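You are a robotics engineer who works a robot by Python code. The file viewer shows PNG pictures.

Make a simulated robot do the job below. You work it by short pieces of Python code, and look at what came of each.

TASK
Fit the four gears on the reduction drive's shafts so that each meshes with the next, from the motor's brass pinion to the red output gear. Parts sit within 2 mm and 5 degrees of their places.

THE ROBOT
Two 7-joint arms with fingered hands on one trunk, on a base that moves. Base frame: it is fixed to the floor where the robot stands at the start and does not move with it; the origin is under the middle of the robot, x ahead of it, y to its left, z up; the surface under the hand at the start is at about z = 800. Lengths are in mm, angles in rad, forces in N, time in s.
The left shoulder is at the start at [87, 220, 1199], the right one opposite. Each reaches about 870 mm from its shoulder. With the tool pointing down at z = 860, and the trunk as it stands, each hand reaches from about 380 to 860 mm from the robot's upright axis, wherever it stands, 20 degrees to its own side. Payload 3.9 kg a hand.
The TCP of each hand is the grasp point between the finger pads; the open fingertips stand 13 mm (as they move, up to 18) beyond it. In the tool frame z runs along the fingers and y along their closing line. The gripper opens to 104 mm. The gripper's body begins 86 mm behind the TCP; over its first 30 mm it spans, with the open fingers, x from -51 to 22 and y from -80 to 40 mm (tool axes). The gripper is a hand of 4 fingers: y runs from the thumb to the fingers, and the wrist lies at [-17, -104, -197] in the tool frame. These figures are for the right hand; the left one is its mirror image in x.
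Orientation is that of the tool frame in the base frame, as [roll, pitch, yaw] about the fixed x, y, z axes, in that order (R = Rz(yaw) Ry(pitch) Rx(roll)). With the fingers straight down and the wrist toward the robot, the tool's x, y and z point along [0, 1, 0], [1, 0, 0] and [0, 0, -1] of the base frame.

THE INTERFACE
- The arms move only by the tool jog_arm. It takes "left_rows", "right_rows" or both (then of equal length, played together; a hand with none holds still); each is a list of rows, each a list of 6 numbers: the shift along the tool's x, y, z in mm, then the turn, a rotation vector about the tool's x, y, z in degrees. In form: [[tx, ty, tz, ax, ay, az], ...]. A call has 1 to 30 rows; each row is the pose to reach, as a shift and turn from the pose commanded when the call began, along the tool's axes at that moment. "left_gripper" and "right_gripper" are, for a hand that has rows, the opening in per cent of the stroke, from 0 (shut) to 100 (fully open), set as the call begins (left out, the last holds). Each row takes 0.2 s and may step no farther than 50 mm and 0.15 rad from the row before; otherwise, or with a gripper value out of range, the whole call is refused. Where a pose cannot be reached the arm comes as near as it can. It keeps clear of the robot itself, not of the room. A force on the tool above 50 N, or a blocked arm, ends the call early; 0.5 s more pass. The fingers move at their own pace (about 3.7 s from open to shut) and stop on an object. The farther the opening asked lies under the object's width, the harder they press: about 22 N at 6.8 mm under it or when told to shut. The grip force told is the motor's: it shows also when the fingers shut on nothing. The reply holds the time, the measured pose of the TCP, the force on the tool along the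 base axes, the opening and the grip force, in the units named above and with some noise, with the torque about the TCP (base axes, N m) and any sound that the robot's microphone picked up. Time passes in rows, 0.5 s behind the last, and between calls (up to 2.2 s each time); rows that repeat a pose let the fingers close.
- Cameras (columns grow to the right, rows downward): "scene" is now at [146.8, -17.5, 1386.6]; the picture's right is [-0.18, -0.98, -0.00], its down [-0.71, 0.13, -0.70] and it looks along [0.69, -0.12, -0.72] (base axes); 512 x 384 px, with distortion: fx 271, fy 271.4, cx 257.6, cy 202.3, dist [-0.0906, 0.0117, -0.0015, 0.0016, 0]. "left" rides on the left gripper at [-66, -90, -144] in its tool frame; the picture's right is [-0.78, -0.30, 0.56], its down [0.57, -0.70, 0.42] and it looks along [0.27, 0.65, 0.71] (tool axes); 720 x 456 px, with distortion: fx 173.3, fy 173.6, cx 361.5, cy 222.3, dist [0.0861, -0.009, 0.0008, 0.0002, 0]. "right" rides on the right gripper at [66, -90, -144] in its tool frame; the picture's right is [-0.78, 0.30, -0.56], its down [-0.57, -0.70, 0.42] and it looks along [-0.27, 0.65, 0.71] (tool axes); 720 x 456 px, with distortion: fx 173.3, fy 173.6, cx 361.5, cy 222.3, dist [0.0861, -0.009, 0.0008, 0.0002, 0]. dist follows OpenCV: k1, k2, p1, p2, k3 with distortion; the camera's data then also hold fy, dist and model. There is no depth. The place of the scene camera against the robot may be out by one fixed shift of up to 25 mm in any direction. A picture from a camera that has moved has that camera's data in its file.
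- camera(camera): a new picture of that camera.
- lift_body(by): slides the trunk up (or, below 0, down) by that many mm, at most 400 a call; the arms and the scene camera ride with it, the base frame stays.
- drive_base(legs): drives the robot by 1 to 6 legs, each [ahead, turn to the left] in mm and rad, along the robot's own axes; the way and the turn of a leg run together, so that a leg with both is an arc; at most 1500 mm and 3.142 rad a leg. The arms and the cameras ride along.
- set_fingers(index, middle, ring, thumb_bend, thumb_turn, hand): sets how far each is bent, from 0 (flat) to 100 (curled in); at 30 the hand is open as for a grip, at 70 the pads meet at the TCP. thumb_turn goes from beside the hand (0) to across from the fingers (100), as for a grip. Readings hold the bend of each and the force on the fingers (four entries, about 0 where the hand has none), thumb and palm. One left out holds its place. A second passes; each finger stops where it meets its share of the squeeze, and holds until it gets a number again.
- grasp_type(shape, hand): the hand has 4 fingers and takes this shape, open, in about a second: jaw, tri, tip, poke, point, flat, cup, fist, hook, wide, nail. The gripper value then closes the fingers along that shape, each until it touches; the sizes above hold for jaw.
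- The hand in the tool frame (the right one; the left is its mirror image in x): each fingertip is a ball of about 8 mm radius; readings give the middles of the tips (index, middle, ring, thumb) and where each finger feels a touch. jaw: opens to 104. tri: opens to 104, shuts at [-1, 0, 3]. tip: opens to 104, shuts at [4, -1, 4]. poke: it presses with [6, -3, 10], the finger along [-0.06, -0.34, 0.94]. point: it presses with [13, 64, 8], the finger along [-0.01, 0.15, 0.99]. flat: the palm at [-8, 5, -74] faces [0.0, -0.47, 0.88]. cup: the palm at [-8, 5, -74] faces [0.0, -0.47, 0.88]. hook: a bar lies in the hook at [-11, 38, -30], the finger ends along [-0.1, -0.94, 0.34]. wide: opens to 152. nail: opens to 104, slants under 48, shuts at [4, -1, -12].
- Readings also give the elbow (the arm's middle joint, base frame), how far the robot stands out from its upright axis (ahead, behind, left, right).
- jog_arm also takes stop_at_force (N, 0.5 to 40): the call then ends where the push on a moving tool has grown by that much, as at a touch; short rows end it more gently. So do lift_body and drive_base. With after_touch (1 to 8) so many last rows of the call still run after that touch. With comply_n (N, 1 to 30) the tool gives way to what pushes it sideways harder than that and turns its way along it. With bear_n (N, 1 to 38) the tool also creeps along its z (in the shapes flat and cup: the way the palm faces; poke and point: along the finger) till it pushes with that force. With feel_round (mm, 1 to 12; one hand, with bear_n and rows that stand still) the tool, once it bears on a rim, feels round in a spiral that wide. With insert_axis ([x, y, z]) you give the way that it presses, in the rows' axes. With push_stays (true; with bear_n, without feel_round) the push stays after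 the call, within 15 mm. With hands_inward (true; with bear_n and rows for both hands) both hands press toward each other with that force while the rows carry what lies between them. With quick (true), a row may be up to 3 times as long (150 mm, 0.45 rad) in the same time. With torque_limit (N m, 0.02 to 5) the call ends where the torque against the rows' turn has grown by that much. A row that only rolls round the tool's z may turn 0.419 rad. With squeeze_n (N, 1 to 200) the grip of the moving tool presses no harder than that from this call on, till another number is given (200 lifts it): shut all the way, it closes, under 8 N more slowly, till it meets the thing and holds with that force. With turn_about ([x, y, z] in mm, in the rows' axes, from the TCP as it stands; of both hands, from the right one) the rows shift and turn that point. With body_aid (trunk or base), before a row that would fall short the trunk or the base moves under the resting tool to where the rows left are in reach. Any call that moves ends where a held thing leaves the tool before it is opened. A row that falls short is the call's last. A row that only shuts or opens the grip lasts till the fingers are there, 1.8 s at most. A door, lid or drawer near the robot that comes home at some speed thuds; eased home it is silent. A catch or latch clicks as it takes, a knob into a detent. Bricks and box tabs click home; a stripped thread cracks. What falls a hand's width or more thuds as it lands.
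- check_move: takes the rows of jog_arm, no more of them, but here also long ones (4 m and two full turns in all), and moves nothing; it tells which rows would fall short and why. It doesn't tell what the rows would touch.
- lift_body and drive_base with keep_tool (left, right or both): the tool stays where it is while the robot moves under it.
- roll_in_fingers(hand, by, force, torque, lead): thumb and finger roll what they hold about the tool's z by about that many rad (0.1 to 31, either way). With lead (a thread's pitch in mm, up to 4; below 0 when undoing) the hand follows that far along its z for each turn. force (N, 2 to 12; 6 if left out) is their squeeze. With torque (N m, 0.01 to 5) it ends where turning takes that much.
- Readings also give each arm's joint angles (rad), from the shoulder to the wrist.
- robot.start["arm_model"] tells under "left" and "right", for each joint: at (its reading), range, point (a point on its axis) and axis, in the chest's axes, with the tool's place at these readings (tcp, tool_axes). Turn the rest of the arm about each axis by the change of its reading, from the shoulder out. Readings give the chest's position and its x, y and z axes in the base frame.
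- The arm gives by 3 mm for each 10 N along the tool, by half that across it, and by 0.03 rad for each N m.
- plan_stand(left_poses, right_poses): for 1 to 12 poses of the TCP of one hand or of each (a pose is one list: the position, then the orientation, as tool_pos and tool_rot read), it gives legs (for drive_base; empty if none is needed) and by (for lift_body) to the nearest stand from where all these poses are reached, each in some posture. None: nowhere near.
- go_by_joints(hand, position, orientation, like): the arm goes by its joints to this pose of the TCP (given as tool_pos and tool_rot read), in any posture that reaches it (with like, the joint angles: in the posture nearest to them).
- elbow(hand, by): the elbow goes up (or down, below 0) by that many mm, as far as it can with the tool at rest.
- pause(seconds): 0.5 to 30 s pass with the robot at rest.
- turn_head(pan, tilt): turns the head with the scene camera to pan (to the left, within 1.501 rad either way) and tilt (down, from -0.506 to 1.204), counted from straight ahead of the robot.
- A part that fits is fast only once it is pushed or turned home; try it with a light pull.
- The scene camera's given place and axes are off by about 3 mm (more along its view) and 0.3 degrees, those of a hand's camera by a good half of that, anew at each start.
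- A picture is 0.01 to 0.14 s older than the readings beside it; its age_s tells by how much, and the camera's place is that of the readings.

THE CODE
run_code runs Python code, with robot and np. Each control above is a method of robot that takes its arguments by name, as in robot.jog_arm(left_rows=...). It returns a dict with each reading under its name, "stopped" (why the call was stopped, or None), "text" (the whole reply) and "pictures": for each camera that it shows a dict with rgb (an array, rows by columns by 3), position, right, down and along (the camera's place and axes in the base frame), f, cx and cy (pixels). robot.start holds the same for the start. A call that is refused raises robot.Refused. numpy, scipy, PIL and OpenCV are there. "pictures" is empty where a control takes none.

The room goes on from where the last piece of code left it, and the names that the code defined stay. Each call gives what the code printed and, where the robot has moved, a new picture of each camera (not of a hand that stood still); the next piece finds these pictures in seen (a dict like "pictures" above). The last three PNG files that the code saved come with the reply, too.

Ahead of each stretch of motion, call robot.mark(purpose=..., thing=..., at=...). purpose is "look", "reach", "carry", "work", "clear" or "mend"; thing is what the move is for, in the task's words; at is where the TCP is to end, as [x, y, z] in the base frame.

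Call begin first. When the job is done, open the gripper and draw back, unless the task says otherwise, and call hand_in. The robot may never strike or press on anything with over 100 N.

Request:
begin()

```text
The code runs in /workdir/runs/start0.
time_s: 0.0
left_tool_pos: [500.8, 64.3, 1083.8]
left_tool_rot: [-3.142, 0.0, 1.57]
left_wrist_force: [-0.6, -0.8, 0.4]
left_moment: [-0.02, -0.01, 0.01]
left_grip_width: 104.0
left_gripper_force: 0.0
left_shape: jaw
left_bend: [30.0, 30.0, 30.0, 30.0, 98.0]
left_finger forces: [0.1, 0.0, 0.0, 0.1, 0.0, 0.0]
left_fingertips: [[-12.6, 58.9, 2.9], [10.8, 60.1, 5.1], [34.3, 59.3, 0.2], [-0.4, -60.2, 0.8]]
left_joint angles: [0.958, 0.799, -0.717, 2.323, 0.794, -1.897, 1.295]
left_elbow: [317.3, 374.2, 1105.2]
right_tool_pos: [511.1, -326.0, 1179.8]
right_tool_rot: [-3.141, 0.0, 1.571]
right_wrist_force: [-0.1, -0.2, 0.1]
right_moment: [0.01, 0.01, 0.01]
right_grip_width: 103.6
right_gripper_force: 0.0
right_shape: jaw
right_bend: [30.0, 30.0, 30.0, 30.0, 98.0]
right_finger forces: [0.0, 0.0, 0.0, 0.1, 0.0, 0.0]
right_fingertips: [[11.4, 58.9, 3.2], [-11.8, 60.1, 4.0], [-34.4, 59.0, -0.1], [-0.6, -60.4, 0.8]]
right_joint angles: [0.391, 1.667, 0.099, 2.192, 1.506, -1.408, 0.752]
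right_elbow: [126.7, -505.2, 1239.0]
trunk travel left (down, up): [-643.0, 297.0]
robot x, y, heading: [2.2, -2.8, 0.002]
stands out: [589.0, 235.0, 450.0, 576.0]
chest position: [0.1, -0.6, 1190.2]
chest axes: [[1.0, 0.0, -0.0002], [0.0, 1.0, 0.0001], [0.0002, -0.0001, 1.0]]
head pan, tilt: [-0.178, 0.799]
at 0 s; pictures: scene, right, left
```

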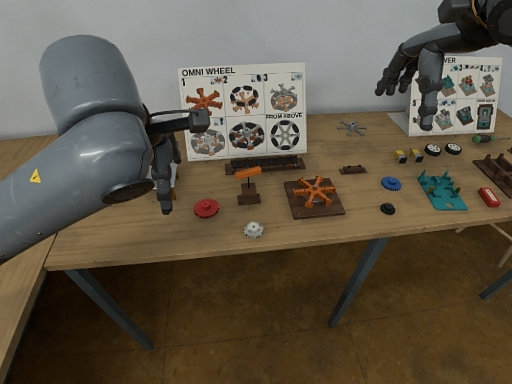

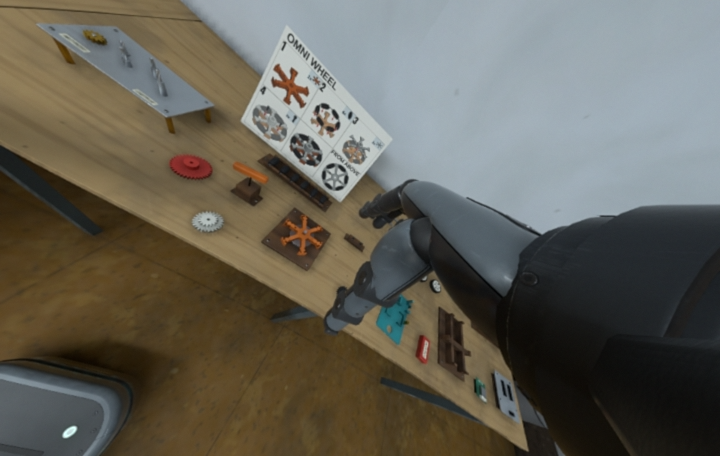

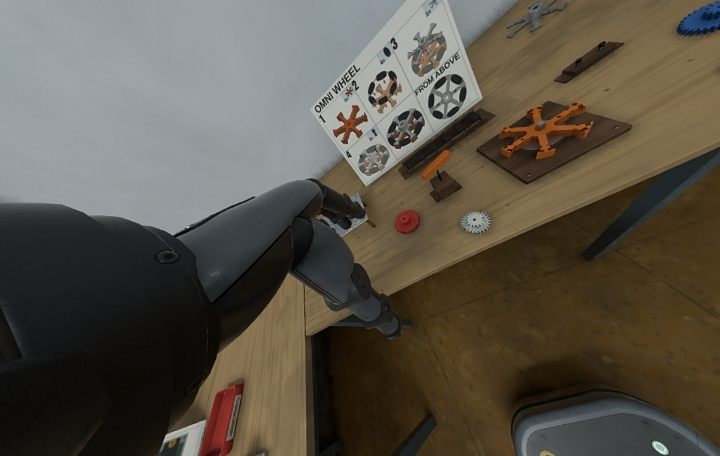

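```python
import cv2, json
from PIL import Image
S=robot.start
print(S.keys())
for k,v in S['pictures'].items():
    print(k,{a:(b if a!='rgb' else b.shape) for a,b in v.items()})
print(S['arm_model'])
def crop(p,box,s,name):
    im=p['rgb'] if isinstance(p,dict) else p
    x0,y0,x1,y1=box
    c=cv2.resize(np.ascontiguousarray(im[y0:y1,x0:x1]),None,fx=s,fy=s,interpolation=cv2.INTER_CUBIC)
    Image.fromarray(c).save(name)
crop(S['pictures']['scene'],(130,100,512,270),4,'a.png')
crop(S['pictures']['right'],(20,0,290,250),5,'b.png')
crop(S['pictures']['left'],(300,0,720,260),3,'c.png')
```

```text
dict_keys(['stopped', 'text', 'time_s', 'left_tool_pos', 'left_tool_rot', 'left_wrist_force', 'left_moment', 'left_grip_width', 'left_gripper_force', 'left_shape', 'left_bend', 'left_finger forces', 'left_fingertips', 'left_joint angles', 'left_elbow', 'right_tool_pos', 'right_tool_rot', 'right_wrist_force', 'right_moment', 'right_grip_width', 'right_gripper_force', 'right_shape', 'right_bend', 'right_finger forces', 'right_fingertips', 'right_joint angles', 'right_elbow', 'trunk travel left (down, up)', 'robot x, y, heading', 'stands out', 'chest position', 'chest axes', 'head pan, tilt', 'pictures', 'arm_model'])
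scene {'position': array([ 146.8,  -17.5, 1386.6]), 'right': array([-1.766e-01, -9.843e-01, -1.000e-04]), 'down': array([-0.7057,  0.1267, -0.6971]), 'along': array([ 0.6861, -0.1231, -0.717 ]), 'f': 271.0, 'cx': 257.6, 'cy': 202.3, 'fy': 271.4, 'dist': array([-0.0906,  0.0117, -0.0015,  0.0016,  0.    ]), 'model': 'radial', 'age_s': 0.049, 'rgb': (384, 512, 3)}
right {'position': array([ 422.8, -259.7, 1324. ]), 'right': array([ 0.2954, -0.7763,  0.5568]), 'down': array([-0.7006, -0.5723, -0.4262]), 'along': array([ 0.6496, -0.2643, -0.7129]), 'f': 173.3, 'cx': 361.5, 'cy': 222.3, 'fy': 173.6, 'dist': array([ 0.0861, -0.009 ,  0.0008,  0.0002,  0.    ]), 'model': 'radial', 'age_s': 0.027, 'rgb': (456, 720, 3)}
left {'position': array([ 4.1150e+02, -8.0000e-01,  1.2277e+03]), 'right': array([-0.2968, -0.7759, -0.5566]), 'down': array([-0.7017,  0.5726, -0.424 ]), 'along': array([ 0.6477,  0.2647, -0.7144]), 'f': 173.3, 'cx': 361.5, 'cy': 222.3, 'fy': 173.6, 'dist': array([ 0.0861, -0.009 ,  0.0008,  0.0002,  0.    ]), 'model': 'radial', 'age_s': 0.045, 'rgb': (456, 720, 3)}
{'left': {'at': [0.95888, 0.80006, -0.7175, 2.32338, 0.79447, -1.89717, 1.29503], 'range': [[-1.15192, 2.96706], [-0.40143, 2.56563], [-2.56563, 2.56563], [0.03491, 2.51327], [-2.86234, 2.86234], [-2.00713, 2.00713], [-3.00197, 3.00197]], 'point': [[69.8, 153.6, 0.1], [86.6, 220.6, 8.4], [148.9, 273.2, -21.1], [314.9, 375.9, -82.5], [346.1, 275.8, -40.0], [396.5, 81.4, 91.0], [429.5, 81.4, 47.1]], 'axis': [[0.0, -0.9554, -0.2954], [0.5744, -0.2418, 0.7821], [-0.7183, -0.6071, 0.3398], [-0.0819, -0.4113, -0.9078], [-0.0133, 0.9112, -0.4116], [-0.7684, -0.2728, -0.5789], [-0.6018, 0.0001, 0.7987]], 'slides': [False, False, False, False, False, False, False], 'tcp': [500.9, 64.6, -105.5], 'tool_axes': [[-0.0004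, 1.0, -0.0003], [1.0, 0.0004, -0.0001], [-0.0001, -0.0003, -1.0]]}, 'right': {'at': [0.39026, 1.66731, 0.09983, 2.19196, 1.50587, -1.40813, 0.75136], 'range': [[-1.15192, 2.96706], [-0.40143, 2.56563], [-2.56563, 2.56563], [0.03491, 2.51327], [-2.86234, 2.86234], [-2.00713, 2.00713], [-3.00197, 3.00197]], 'point': [[69.8, -153.4, 0.1], [77.6, -222.5, 1.6], [84.3, -308.5, 11.2], [126.2, -505.5, 47.2], [216.8, -453.9, 91.0], [406.4, -342.8, 186.9], [439.5, -342.8, 142.9]], 'axis': [[0.0, -0.9553, 0.2956], [-0.9248, -0.1124, -0.3635], [0.0769, -0.9909, 0.1109], [-0.463, 0.0631, 0.8841], [0.6734, 0.6737, 0.3046], [0.5451, -0.7307, 0.411], [0.6019, -0.0002, -0.7985]], 'slides': [False, False, False, False, False, False, False], 'tcp': [510.9, -326.0, -9.7], 'tool_axes': [[0.0001, 1.0, -0.0002], [1.0, -0.0001, 0.0001], [0.0001, -0.0002, -1.0]]}}
at 0 s; pictures: a.png, b.png, c.png
```

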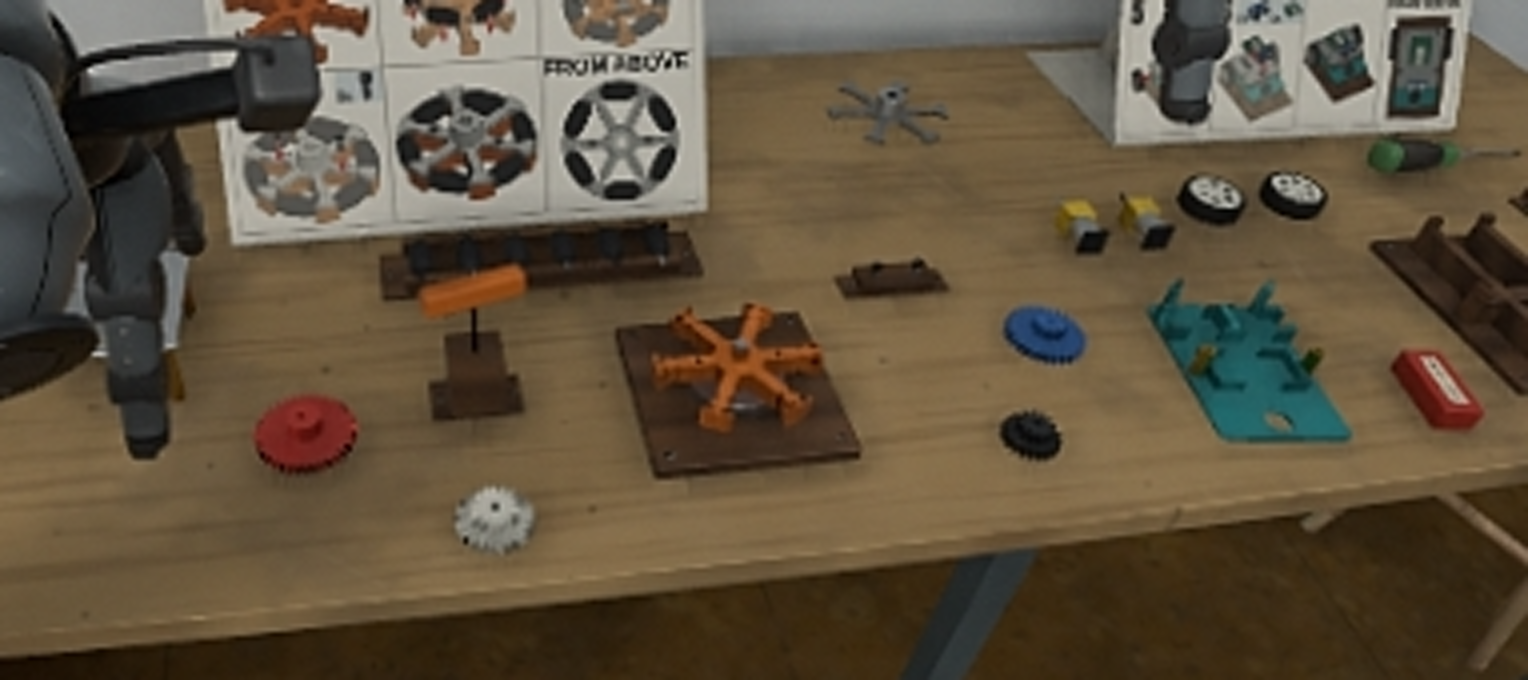

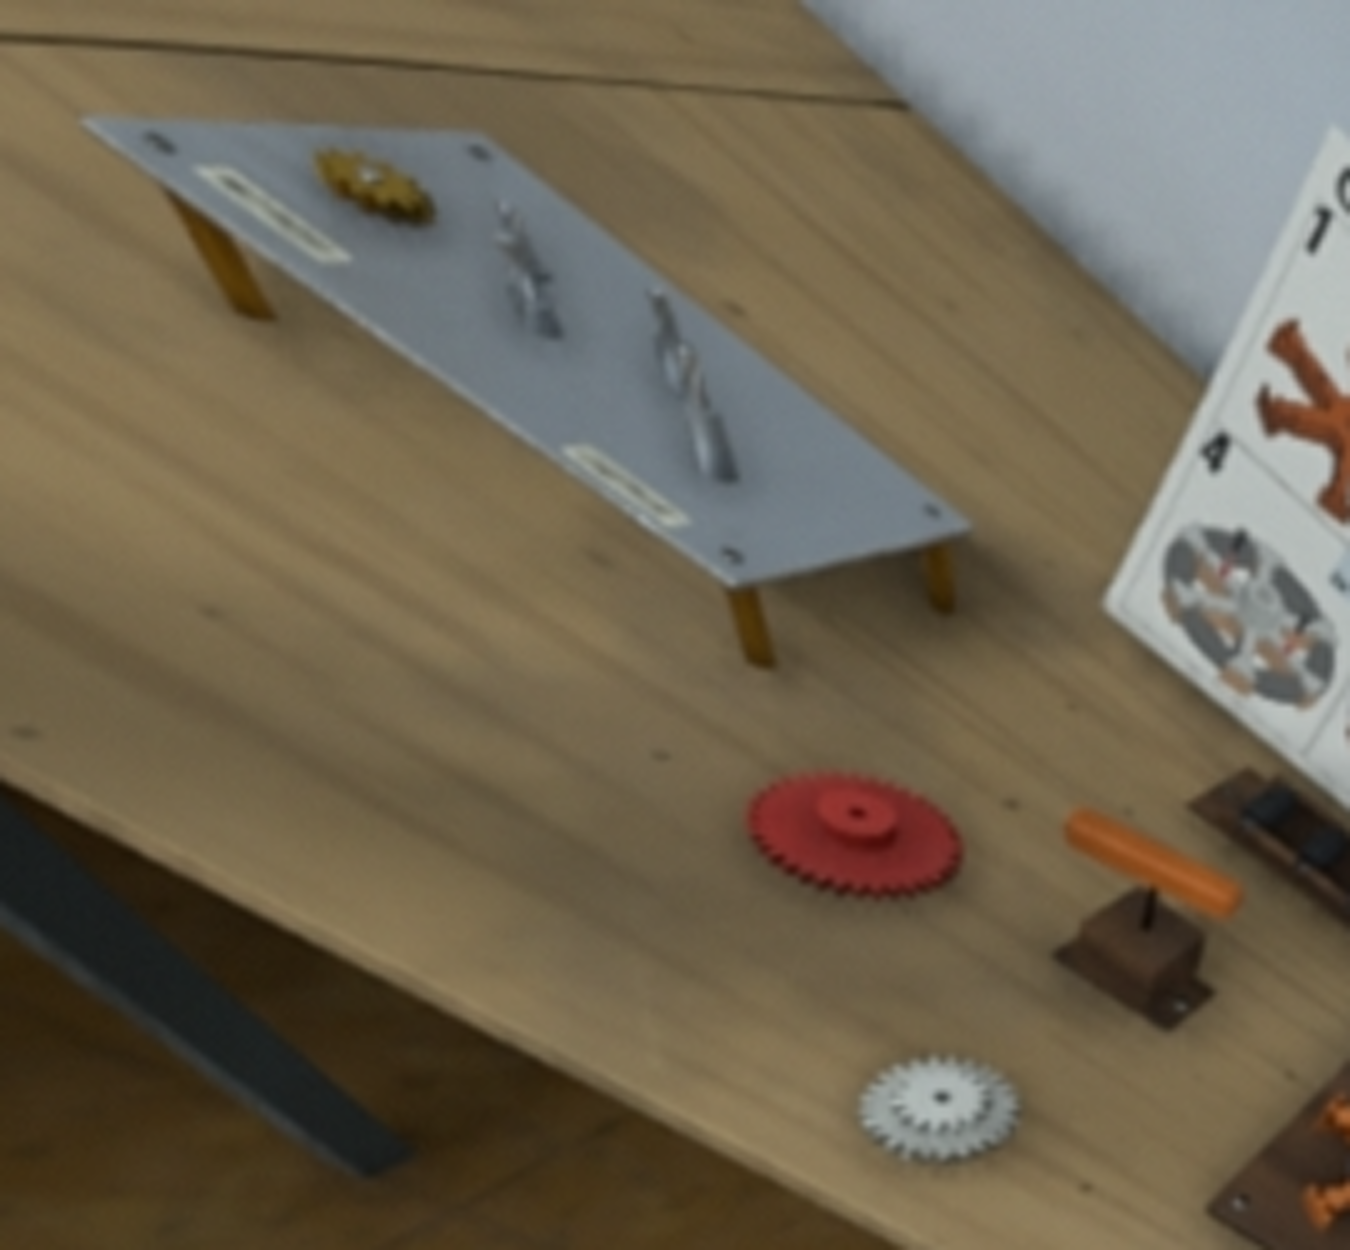

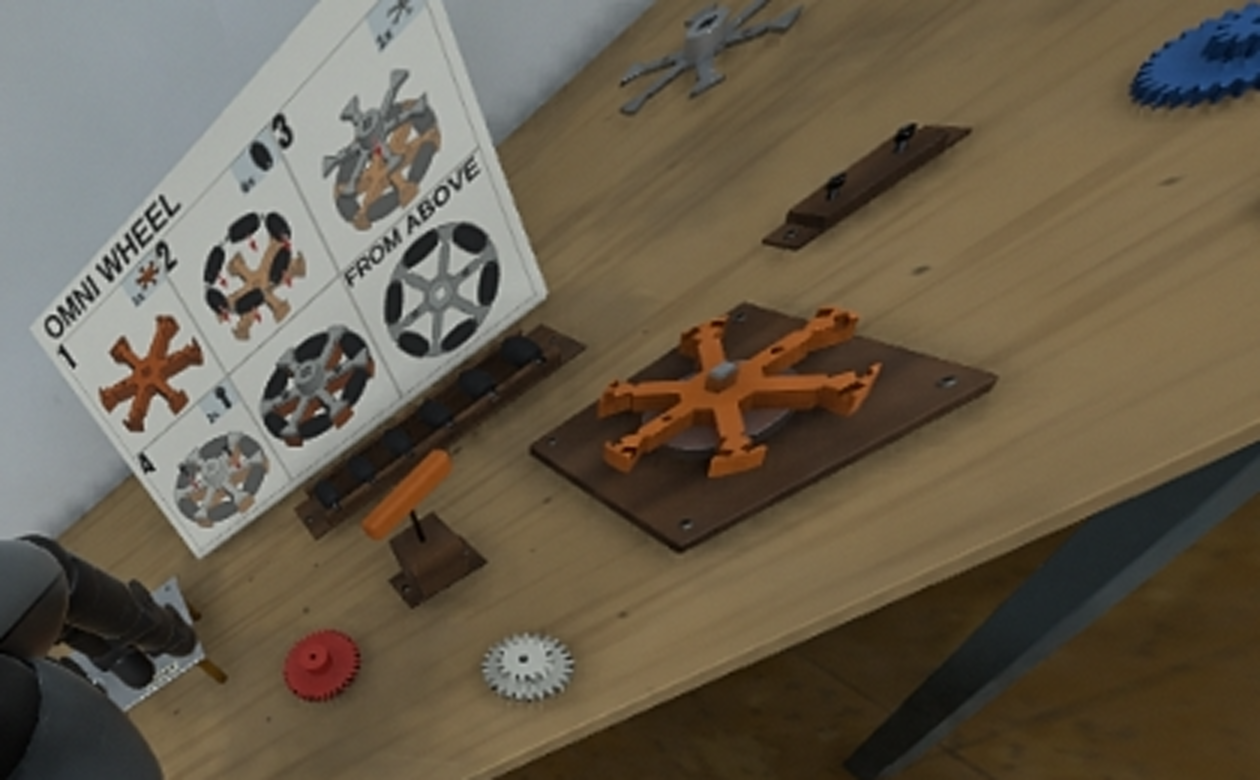

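```python
from scipy.spatial.transform import Rotation as Rot
from scipy.optimize import least_squares
np.set_printoptions(precision=2,suppress=True,linewidth=160)
def camR(p):
    R=np.array([p['right'],p['down'],p['along']],float)
    u,s,vt=np.linalg.svd(R); return u@vt
def K(p): return np.array([[p['f'],0,p['cx']],[0,p['fy'],p['cy']],[0,0,1.]])
def proj(p,X):
    X=np.asarray(X,float); sh=X.shape[:-1]
    c=(X.reshape(-1,3)-np.array(p['position']))@camR(p).T
    x=c[:,0]/c[:,2]; y=c[:,1]/c[:,2]; k1,k2,p1,p2,k3=p['dist']
    r2=x*x+y*y; rad=1+k1*r2+k2*r2**2+k3*r2**3
    xd=x*rad+2*p1*x*y+p2*(r2+2*x*x); yd=y*rad+p1*(r2+2*y*y)+2*p2*x*y
    return np.stack([p['f']*xd+p['cx'],p['fy']*yd+p['cy']],-1).reshape(sh+(2,))
def ray(p,uv):
    u,v=uv; xd=(u-p['cx'])/p['f']; yd=(v-p['cy'])/p['fy']; k1,k2,p1,p2,k3=p['dist']
    def f(q):
        x,y=q; r2=x*x+y*y; rad=1+k1*r2+k2*r2**2
        return [x*rad+2*p1*x*y+p2*(r2+2*x*x)-xd,y*rad+p1*(r2+2*y*y)+2*p2*x*y-yd]
    x,y=least_squares(f,[xd*.9,yd*.9]).x
    d=camR(p).T@np.array([x,y,1]); return d/np.linalg.norm(d)
def onz(p,uv,z):
    d=ray(p,uv); o=np.array(p['position']); return o+d*(z-o[2])/d[2]
def tri(obs):
    A=np.zeros((3,3)); b=np.zeros(3)
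    for p,uv in obs:
        d=ray(p,uv); M=np.eye(3)-np.outer(d,d); A+=M; b+=M@np.array(p['position'])
    X=np.linalg.solve(A,b)
    return X,[proj(p,X)-np.array(uv) for p,uv in obs]
def ortho(p,c,z,half,res,name=None,grid=0):
    # picture up = +x, picture right = -y
    hx,hy=(half,half) if np.isscalar(half) else half
    xs=c[0]+hx-np.arange(int(2*hx/res)+1)*res; ys=c[1]+hy-np.arange(int(2*hy/res)+1)*res
    G=np.stack([*np.meshgrid(xs,ys,indexing='ij'),np.full((len(xs),len(ys)),z)],-1)
    m=proj(p,G).astype(np.float32)
    o=cv2.remap(np.ascontiguousarray(p['rgb']),m[...,0],m[...,1],cv2.INTER_CUBIC)
    o=np.clip(o,0,255).astype(np.uint8)
    if grid:
        for x in np.arange(np.ceil(xs[-1]/grid)*grid,xs[0],grid):
            r=int(round((xs[0]-x)/res)); cv2.line(o,(0,r),(12,r),(255,255,0),1); cv2.putText(o,str(int(x)),(14,r+4),0,.4,(255,255,0),1)
        for y in np.arange(np.ceil(ys[-1]/grid)*grid,ys[0],grid):
            r=int(round((ys[0]-y)/res)); cv2.line(o,(r,0),(r,12),(255,255,0),1); cv2.putText(o,str(int(y)),(r-12,24),0,.4,(255,255,0),1)
    if name: Image.fromarray(o).save(name)
    return o
P0=S['pictures']
def uc(box,s,x,y): return (box[0]+(x+.5)/s-.5,box[1]+(y+.5)/s-.5)
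A=lambda x,y:(P0['scene'],uc((130,100),4,x,y)); B=lambda x,y:(P0['right'],uc((20,0),5,x,y)); C=lambda x,y:(P0['left'],uc((300,0),3,x,y))
print('red',tri([A(305,415),B(857,812),C(313,657)]))
print('white',tri([A(495,507),B(942,1097),C(523,659)]))
print('blue',onz(*A(1050,320),820),'black',onz(*A(1035,425),820))
print('leg foot',onz(*B(760,662),800),onz(*C(222,680),800),onz(*A(177,397),800))
print('corner',tri([B(735,585),C(202,655)]),tri([B(970,525),C(175,577),A(187,255)]))
for q in [(85,120),(480,132),(970,525),(735,585),(372,178),(550,335),(720,475)]: print(onz(*B(*q),845))
ortho(P0['right'],(700,200),845,(150,200),0.3,'a.png',20)
ortho(P0['scene'],(700,-100),805,(300,550),0.8,'b.png',50)
```

```text
red (array([698.12,  31.  , 827.83]), [array([1.07, 1.21]), array([-1.14,  0.01]), array([-1.54, -1.22])])
white (array([597.24, -89.08, 823.32]), [array([0.83, 0.6 ]), array([-1.42,  0.61]), array([-1.97, -1.35])])
blue [ 712.34 -562.38  820.  ] black [ 606.46 -489.6   820.  ]
leg foot [759.91 126.96 800.  ] [753.63 124.47 800.  ] [768.16 133.71 800.  ]
corner (array([747.37, 114.99, 860.18]), [array([-0.13,  0.64]), array([-0.4, -0.3])]) (array([871.19, 112.36, 857.2 ]), [array([0.14, 1.16]), array([-1.78,  0.73]), array([ 1.58, -0.36])])
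[771.69 354.97 845.  ]
[899.03 351.9  845.  ]
[886.3  125.06 845.  ]
[759.74 128.52 845.  ]
[834.41 329.09 845.  ]
[819.94 252.63 845.  ]
[809.85 177.89 845.  ]
at 0 s; pictures: a.png, b.png
```

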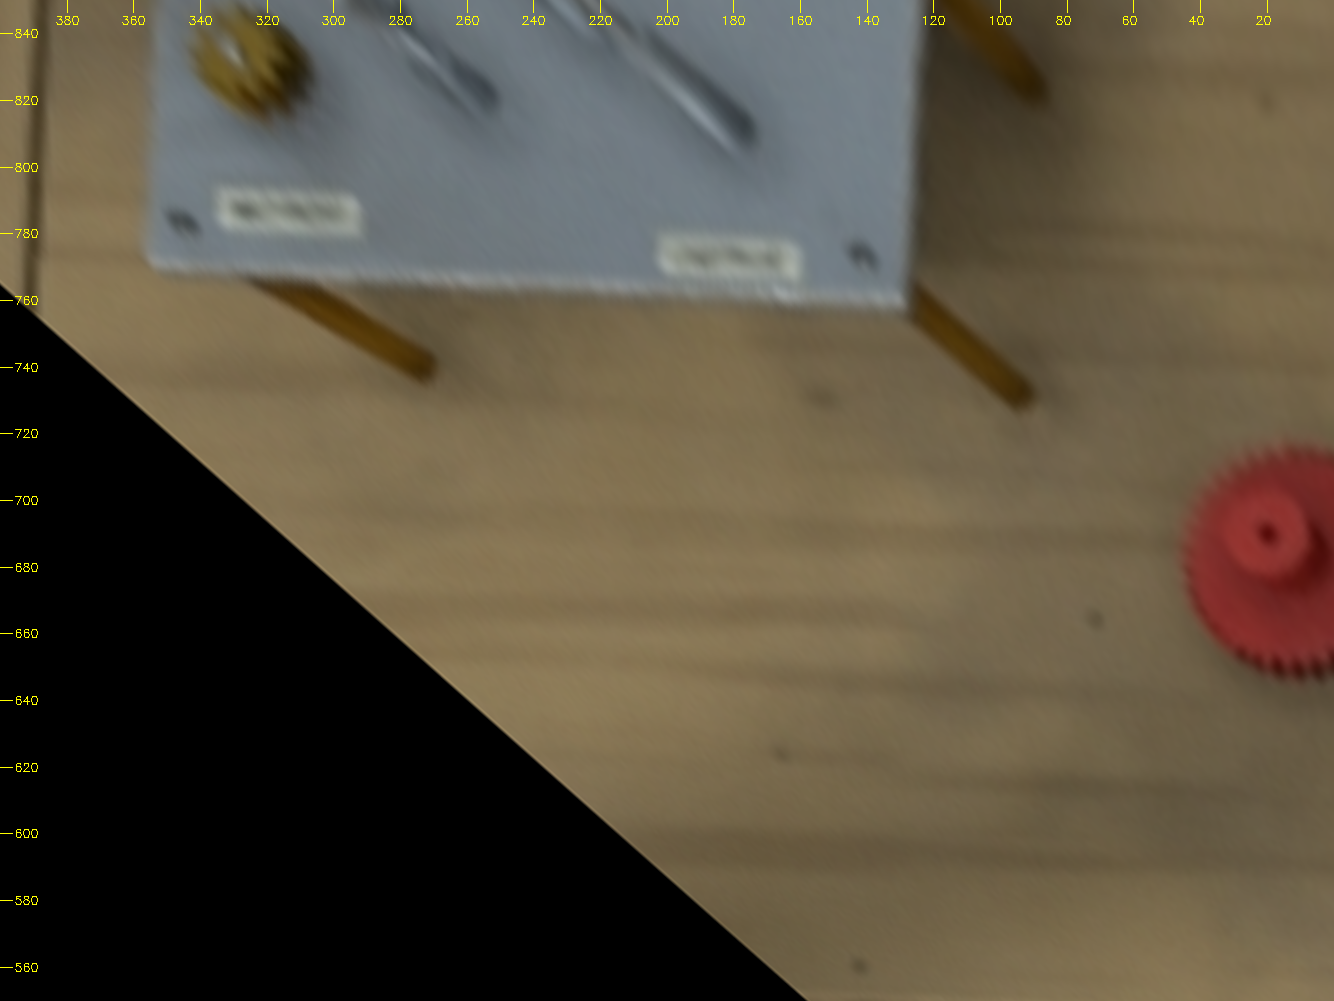

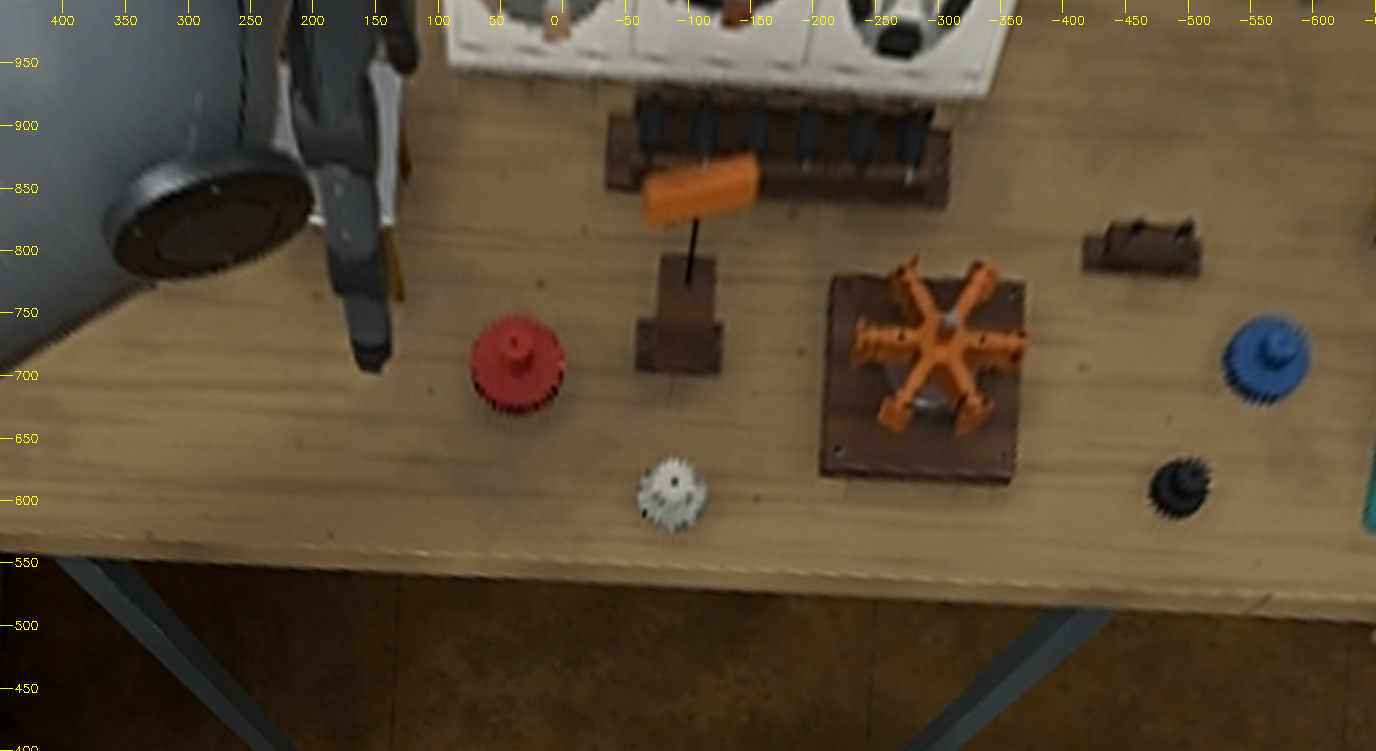

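```python
def snap(cam,n=6):
    ps=[robot.camera(camera=cam) for _ in range(n)]
    qs=[r['pictures'][cam] for r in ps]
    p=dict(qs[-1])
    p['f32']=np.mean([q['rgb'].astype(np.float32) for q in qs],0)
    p['rgb']=np.clip(p['f32']+.5,0,255).astype(np.uint8)
    for k in ['position','right','down','along']: p[k]=np.mean([q[k] for q in qs],0)
    p['sd']=np.std([q['position'] for q in qs],0)
    p['reads']=[{k:v for k,v in r.items() if k!='pictures'} for r in ps]
    return p
import time
t=time.time()
R0=snap('right',8); L0=snap('left',4); S0=snap('scene',8)
print(time.time()-t)
print(R0['reads'][-1]['text'],R0['sd'],R0['position'])
crop(R0,(70,15,190,115),11,'a.png')
for q in [(150,348),(333,325),(482,297)]: print('leg',onz(S0,q,0))
for q in [(47,263),(0,375),(30,305)]: print('edge',onz(S0,q,800))
for q in [(305,335),(305,450)]: print('edgeL',onz(L0,q,800))
for z in (200,300):
  print('base',[onz(L0,q,z) for q in [(512,440),(520,410),(600,392),(680,412)]],[onz(R0,q,z) for q in [(0,363),(60,365),(110,385),(125,410),(100,450)]])
crop(S0,(365,165,415,225),16,'b.png')
crop(L0,(385,195,505,245),12,'c.png')
```

```text
7.265315532684326
taken [0. 0. 0.] [ 422.8 -259.7 1324. ]
leg [600.07 430.13   0.  ]
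leg [ 556.66 -476.99    0.  ]
leg [  517.26 -1364.87     0.  ]
edge [586.85 464.35 800.  ]
edge [320.   481.97 800.  ]
edge [470.77 468.68 800.  ]
edgeL [572.76 459.09 800.  ]
edgeL [373.38 474.77 800.  ]
base [array([182.77, 192.52, 200.  ]), array([233.45, 118.35, 200.  ]), array([ 231.13, -106.43,  200.  ]), array([ 172.84, -215.46,  200.  ])] [array([228.2 , 142.33, 200.  ]), array([250.47,  39.81, 200.  ]), array([235.55, -99.99, 200.  ]), array([ 195.93, -183.73,  200.  ]), array([ 121.26, -203.38,  200.  ])]
base [array([205.03, 173.71, 300.  ]), array([250.78, 106.76, 300.  ]), array([248.68, -96.15, 300.  ]), array([ 196.06, -194.57,  300.  ])] [array([245.51, 106.56, 300.  ]), array([265.81,  13.17, 300.  ]), array([ 252.21, -114.2 ,  300.  ]), array([ 216.12, -190.49,  300.  ]), array([ 148.09, -208.39,  300.  ])]
at 0 s; pictures: a.png, b.png, c.png
```

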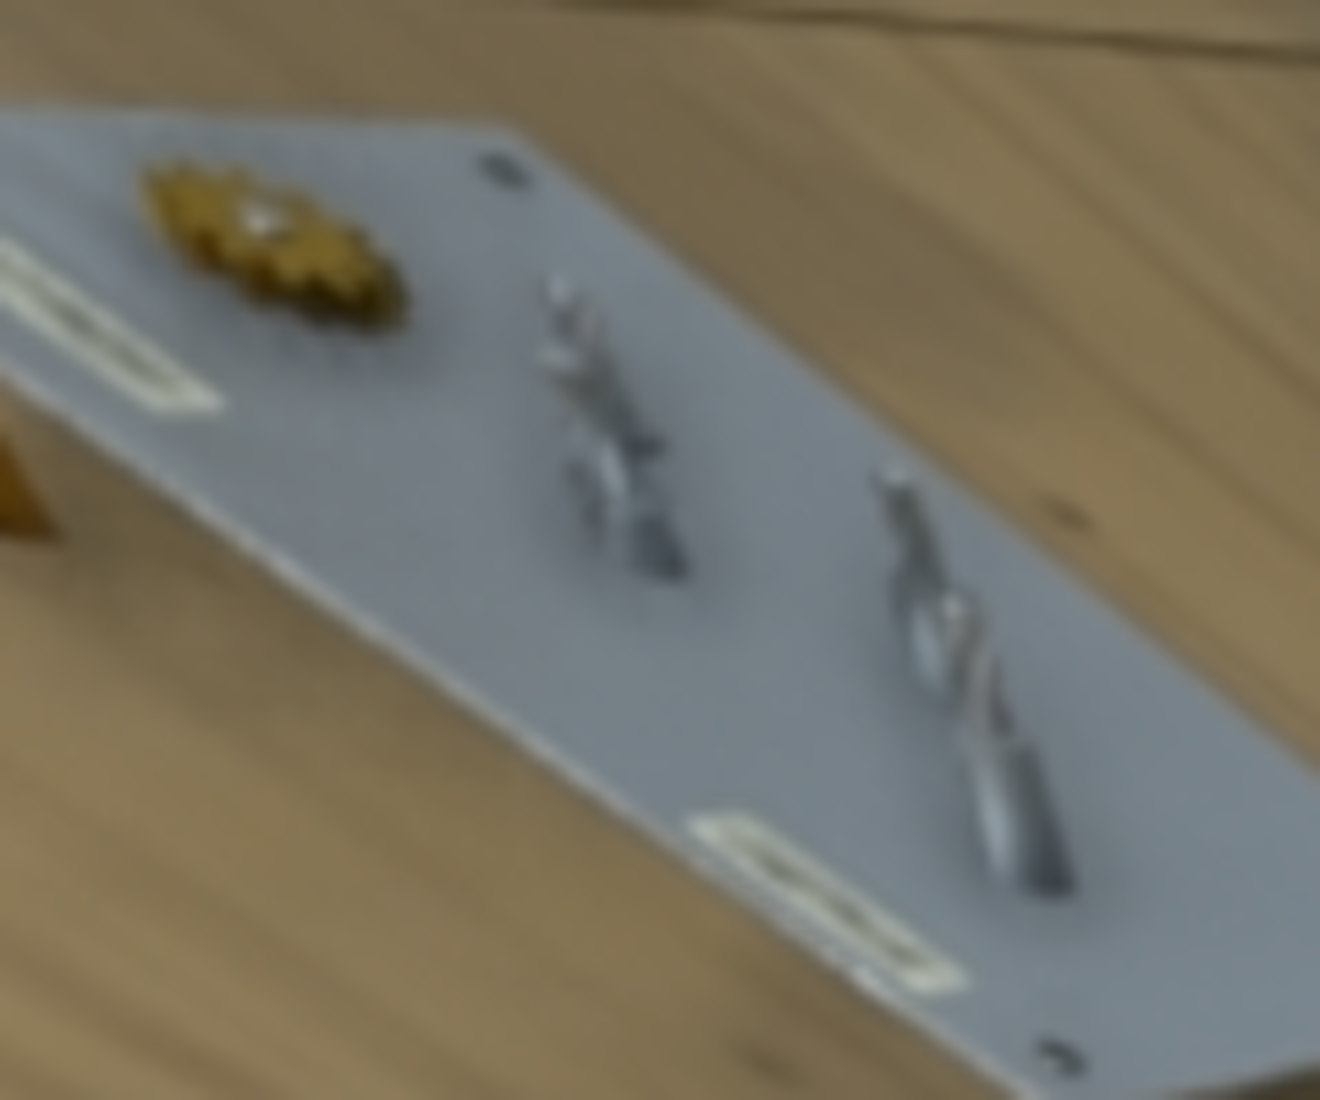

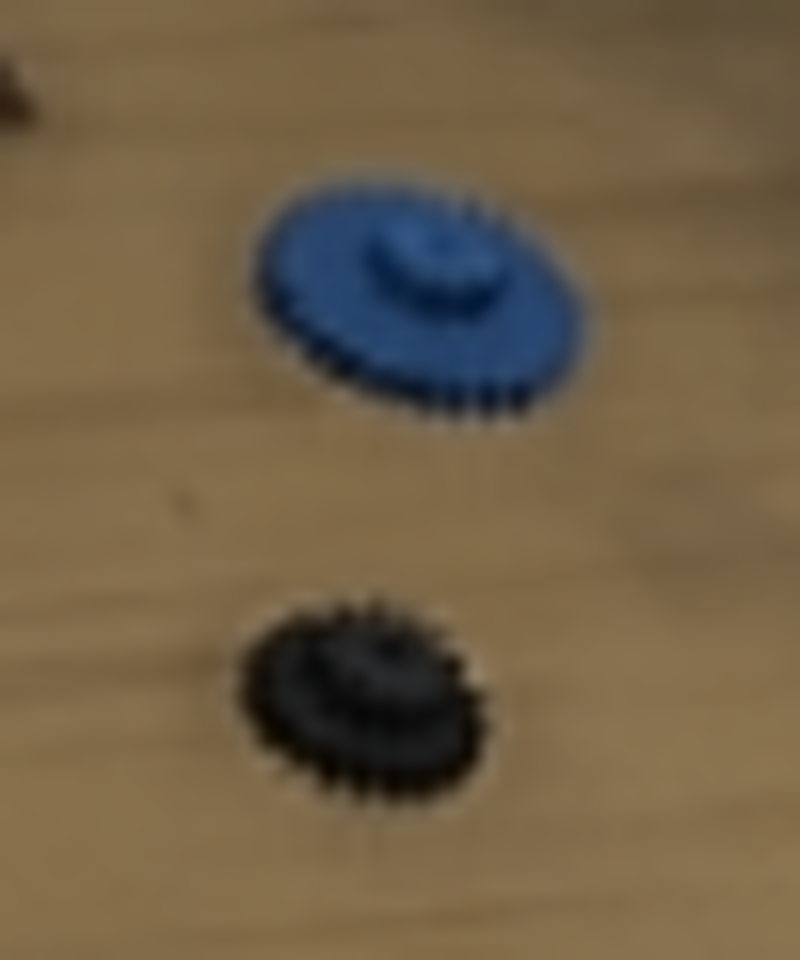

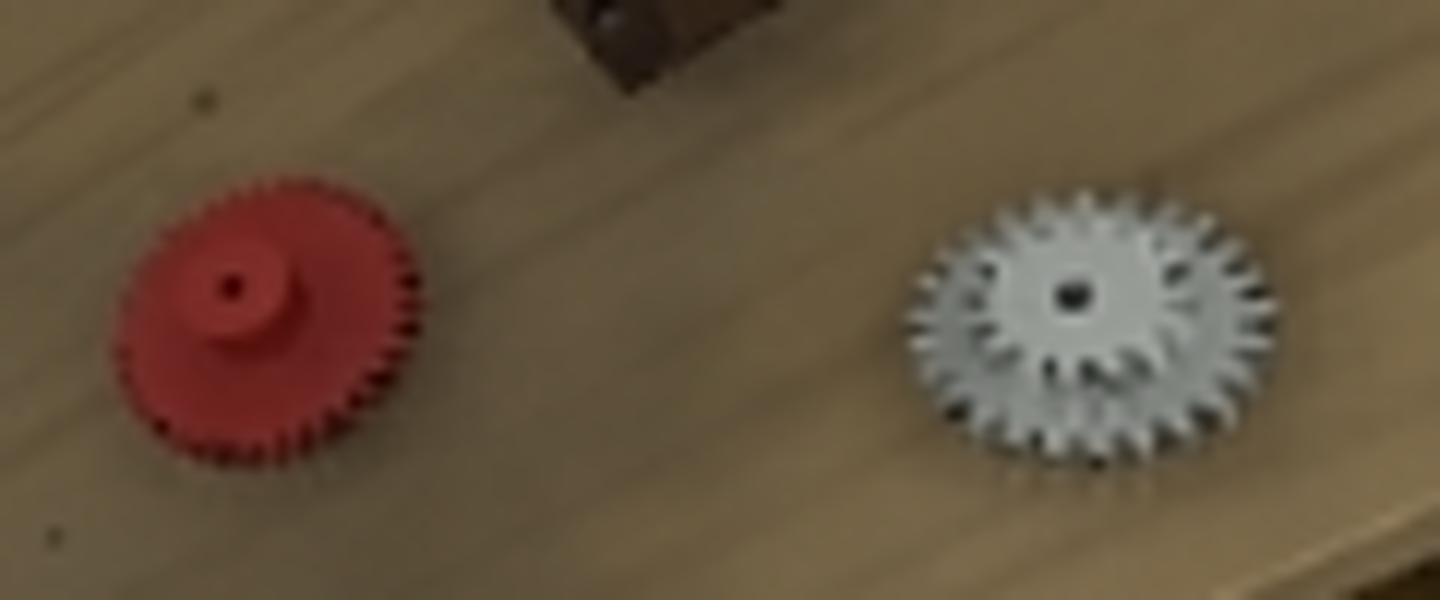

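```python
D=lambda x,y:(R0,uc((70,15),11,x,y))
zp=858
pts={'m':onz(*D(268,228),zp+11),'s1':onz(*D(618,430),zp+1),'s2':onz(*D(638,548),zp),'s3':onz(*D(960,690),zp),'s4':onz(*D(1030,872),zp)}
print(pts); v=list(pts.values()); print([np.linalg.norm((v[i+1]-v[i])[:2]) for i in range(4)])
for k,q in zip(['s1','s2','s3','s4'],[(560,290),(560,360),(893,478),(953,605)]):
    d=ray(*D(*q)); o=R0['position']; t=(pts[k]-o)[:2]@d[:2]/(d[:2]@d[:2]); print(k,o+t*d)
ims=[ortho(R0,(697,30),810,45,.2),ortho(R0,(597,-89),810,45,.2),ortho(L0,(597,-89),822,45,.2)]
ims2=[ortho(S0,(712,-560),810,45,.2),ortho(S0,(606,-490),810,45,.2),ortho(L0,(712,-560),810,45,.2)]
Image.fromarray(np.vstack([np.hstack(ims),np.hstack(ims2)])).save('a.png')
def ori(yaw): return [np.pi,0,np.pi/2+yaw]
poses=[[712,-562,825]+ori(-.6),[606,-490,825]+ori(-.6),[597,-89,825]+ori(.3),[698,31,830]+ori(.4),[835,280,885]+ori(.6),[800,165,930]+ori(.6)]
r=robot.plan_stand(right_poses=poses); print(r)
```

```text
{'m': array([813.47, 299.43, 869.  ]), 's1': array([833.35, 267.58, 859.  ]), 's2': array([811.04, 244.11, 858.  ]), 's3': array([831.59, 207.46, 858.  ]), 's4': array([800.58, 167.92, 858.  ])}
[np.float64(37.54318355207374), np.float64(32.38235326264695), np.float64(42.01631440522764), np.float64(50.25340548810049)]
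s1 [832.67 268.11 883.78]
s2 [810.3  244.68 891.72]
s3 [830.9  208.06 900.09]
s4 [800.28 168.18 913.17]
{'stopped': None, 'text': 'legs: [[0.0, 0.321], [237.2, 0.0], [0.0, -0.059]]\nby: 0.0', 'legs': [[0.0, 0.321], [237.2, 0.0], [0.0, -0.059]], 'by': 0.0, 'pictures': {}}
at 0 s; pictures: scene, a.png
```

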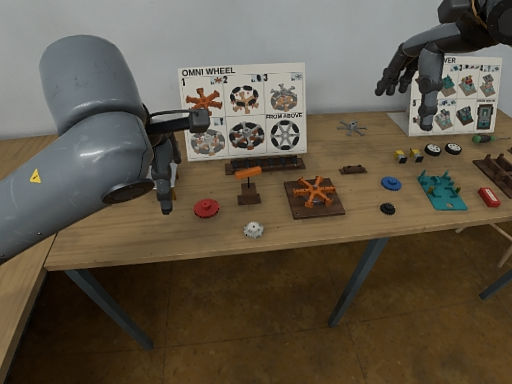

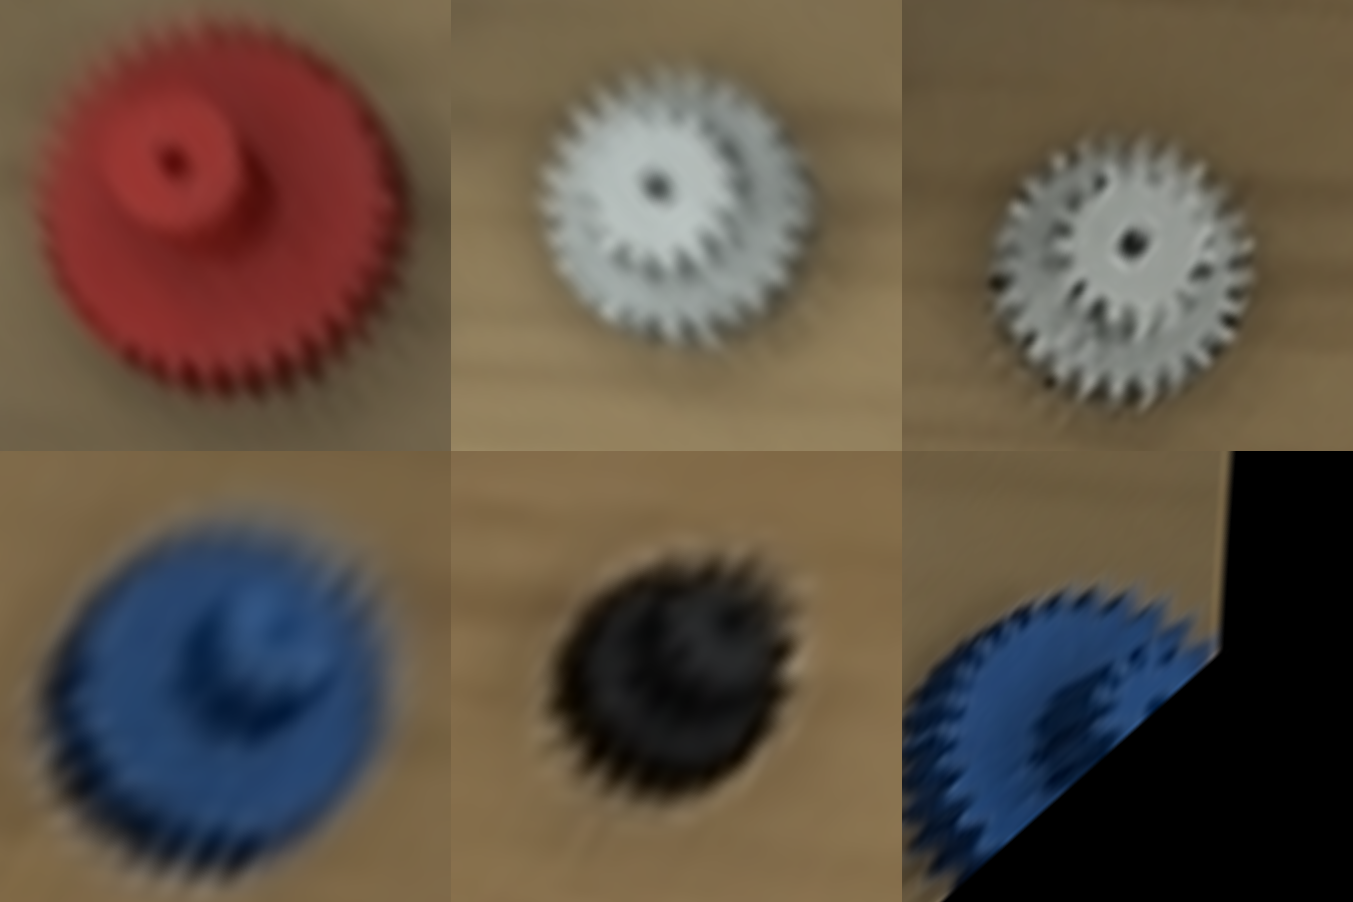

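```python
AM=S['arm_model']
def Rz(a): return Rot.from_euler('z',a).as_matrix()
def Rdown(yaw): return Rot.from_euler('xyz',ori(yaw)).as_matrix()
def fk(hand,q,pts=False):
    m=AM[hand]; R=np.eye(3); t=np.zeros(3); P=[]
    for i in range(7):
        a=np.array(m['axis'][i]); a/=np.linalg.norm(a); p=np.array(m['point'][i])
        P.append(R@p+t)
        Ri=Rot.from_rotvec(a*(q[i]-m['at'][i])).as_matrix(); ti=p-Ri@p
        t=R@ti+t; R=R@Ri
    out=(R@np.array(m['tcp'])+t, R@np.array(m['tool_axes']).T)
    return out+(np.array(P),) if pts else out
def ik(hand,pos,Rt,base,q0,zc=1190):
    Rb=Rz(base[2]); pl=Rb.T@(np.array(pos)-np.array([base[0],base[1],zc])); Rl=Rb.T@Rt
    rg=np.array(AM[hand]['range'])
    def f(q):
        p,R=fk(hand,q); return np.r_[(p-pl),200*Rot.from_matrix(R@Rl.T).as_rotvec(),1.0*(q-q0)]
    s=least_squares(f,np.clip(q0,rg[:,0]+.06,rg[:,1]-.06),bounds=(rg[:,0]+.05,rg[:,1]-.05))
    P=fk(hand,s.x,True)[2]
    return s.x,np.linalg.norm(s.fun[:6]),Rb@P[3]+np.array([base[0],base[1],zc])
def arc(L,th): return (L*np.sin(th)/th,L*(1-np.cos(th))/th,th)
qR=np.array(S['right_joint angles']); qL=np.array(S['left_joint angles'])
for L,th in [(180,.3),(200,.35),(160,.45),(220,.3)]:
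    b=arc(L,th); print(L,th,np.array(b))
    for n,p,y in [('white',[597,-89,828],.3),('white',[597,-89,828],.8),('whiteup',[597,-89,950],.8),('black',[606,-490,828],0),('blue',[712,-562,828],0),('red',[698,31,830],.4),('s1',[833,268,885],0),('s1',[833,268,885],.15),('s4',[800,168,925],.3)]:
        q,e,el=ik('right',p,Rdown(y),b,qR); print('  ',n,y,q,round(e,1),el)
    q,e,el=ik('left',[720,500,900],Rdown(-.3),b,qL); print('  left',q,round(e,1),el)
```

```text
180 0.3 [177.31  26.8    0.3 ]
   white 0.3 [-0.59 -0.29 -0.24  2.46 -0.2  -1.29 -0.22] 0.3 [ 167.11 -108.3   941.14]
   white 0.8 [-0.08  1.74 -0.83  2.46  0.1  -0.46  1.18] 0.3 [ 408.56 -437.85 1214.76]
   whiteup 0.8 [-1.1   1.84  0.82  2.46  1.51 -0.61  0.31] 51.0 [ 392.94 -430.21 1274.13]
   black 0 [-0.14  2.23 -1.18  2.06  1.89  0.42  0.18] 0.0 [ 400.76 -395.09 1343.45]
   blue 0 [-0.44  1.94 -0.77  1.49  0.97  0.32  1.08] 0.0 [ 402.15 -429.42 1268.3 ]
   red 0.4 [ 0.27  0.91 -0.82  2.18  0.25 -1.22  1.04] 0.0 [ 459.26 -340.24 1010.33]
   s1 0 [ 1.12  0.2  -1.09  1.1   0.44 -1.38  1.4 ] 0.0 [ 571.76  -61.6  1077.42]
   s1 0.15 [ 1.08  0.24 -1.07  1.16  0.44 -1.31  1.26] 0.0 [ 573.87  -76.12 1071.5 ]
   s4 0.3 [ 0.87  0.6  -0.94  1.73  0.49 -1.42  1.11] 0.0 [ 575.01 -197.06 1055.01]
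  left [ 0.58  0.93 -0.45  1.57  1.18 -1.1  -0.18] 0.0 [ 276.72  506.81 1061.43]
200 0.35 [195.94  34.64   0.35]
   white 0.3 [-0.49  1.66 -0.61  2.46 -0.32 -0.72  1.82] 25.7 [ 413.72 -431.45 1198.08]
   white 0.8 [-0.74  1.76 -0.26  2.46 -0.08 -0.41  1.33] 0.1 [ 418.58 -426.46 1233.87]
   whiteup 0.8 [-1.1   1.67  0.83  2.46  1.69 -0.71  0.1 ] 68.7 [ 395.44 -429.8  1253.05]
   black 0 [-0.17  2.24 -1.31  2.07  1.81  0.55  0.26] 0.0 [ 438.31 -374.96 1345.55]
   blue 0 [-0.44  2.01 -0.93  1.54  1.24  0.44  0.89] 0.0 [ 445.23 -403.67 1284.02]
   red 0.4 [ 0.15  0.99 -0.77  2.28  0.2  -1.22  1.09] 0.0 [ 471.6  -345.9  1020.21]
   s1 0 [ 1.03  0.32 -1.07  1.29  0.4  -1.47  1.45] 0.0 [ 600.61  -73.73 1062.56]
   s1 0.15 [ 1.    0.36 -1.04  1.35  0.41 -1.39  1.31] 0.0 [ 601.29  -87.66 1057.69]
   s4 0.3 [ 0.79  0.7  -0.9   1.87  0.47 -1.46  1.16] 0.0 [ 595.61 -203.67 1050.4 ]
  left [ 0.6   0.91 -0.49  1.62  1.16 -1.1  -0.15] 0.0 [ 275.98  516.51 1059.48]
160 0.45 [154.65  35.4    0.45]
   white 0.3 [-1.    2.01 -0.05  2.45 -0.21 -0.75  2.14] 0.1 [ 460.52 -367.1  1279.51]
   white 0.8 [ 0.04  2.01 -1.07  2.33 -0.68 -0.24  2.14] 0.1 [ 446.04 -373.81 1291.21]
   whiteup 0.8 [-1.1   1.49  0.81  2.46  1.57 -0.76  0.12] 52.4 [ 357.23 -423.05 1227.56]
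   black 0 [-0.24  2.21 -1.33  1.97  1.78  0.59  0.39] 0.0 [ 439.69 -352.91 1335.9 ]
   blue 0 [-0.56  1.94 -0.89  1.38  1.17  0.49  1.03] 0.0 [ 439.2  -385.71 1266.7 ]
   red 0.4 [ 0.06  1.08 -0.62  2.23  0.29 -1.14  1.08] 0.0 [ 456.56 -339.32 1039.52]
   s1 0 [ 1.    0.43 -1.    1.26  0.42 -1.42  1.4 ] 0.0 [ 580.21  -65.22 1065.85]
   s1 0.15 [ 0.96  0.47 -0.97  1.31  0.43 -1.35  1.26] 0.0 [ 580.71  -78.95 1061.49]
   s4 0.3 [ 0.74  0.81 -0.81  1.83  0.52 -1.4   1.12] 0.0 [ 573.18 -197.15 1058.46]
  left [ 0.86  0.68 -0.64  1.31  1.16 -1.09 -0.24] 0.0 [ 278.26  490.57 1069.9 ]
220 0.3 [216.71  32.75   0.3 ]
   white 0.3 [-0.44  1.51 -0.7   2.46 -0.37 -0.77  1.68] 32.9 [ 396.73 -444.9  1157.82]
   white 0.8 [-0.3   1.84 -0.74  2.46 -0.33 -0.36  1.58] 7.4 [ 439.87 -430.32 1243.68]
   whiteup 0.8 [-1.1   1.76  0.84  2.46  1.74 -0.68  0.09] 76.4 [ 415.81 -432.17 1265.93]
   black 0 [-0.15  2.26 -1.29  2.11  1.83  0.53  0.2 ] 0.0 [ 437.35 -386.01 1349.65]
   blue 0 [-0.39  2.03 -0.94  1.61  1.27  0.4   0.82] 0.0 [ 446.03 -413.92 1291.21]
   red 0.4 [ 0.19  0.94 -0.85  2.29  0.16 -1.25  1.09] 0.0 [ 479.26 -348.48 1010.4 ]
   s1 0 [ 1.05  0.26 -1.1   1.3   0.4  -1.49  1.47] 0.0 [ 610.21  -77.27 1061.79]
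   s1 0.15 [ 1.01  0.29 -1.08  1.35  0.4  -1.41  1.33] 0.0 [ 611.06  -91.32 1056.62]
   s4 0.3 [ 0.82  0.64 -0.95  1.88  0.45 -1.49  1.18] 0.0 [ 606.83 -206.4  1047.06]
  left [ 0.44  0.99 -0.37  1.74  1.17 -1.1  -0.13] 0.0 [ 275.97  520.8  1056.3 ]
at 0 s; pictures: none, as the robot has not moved
```

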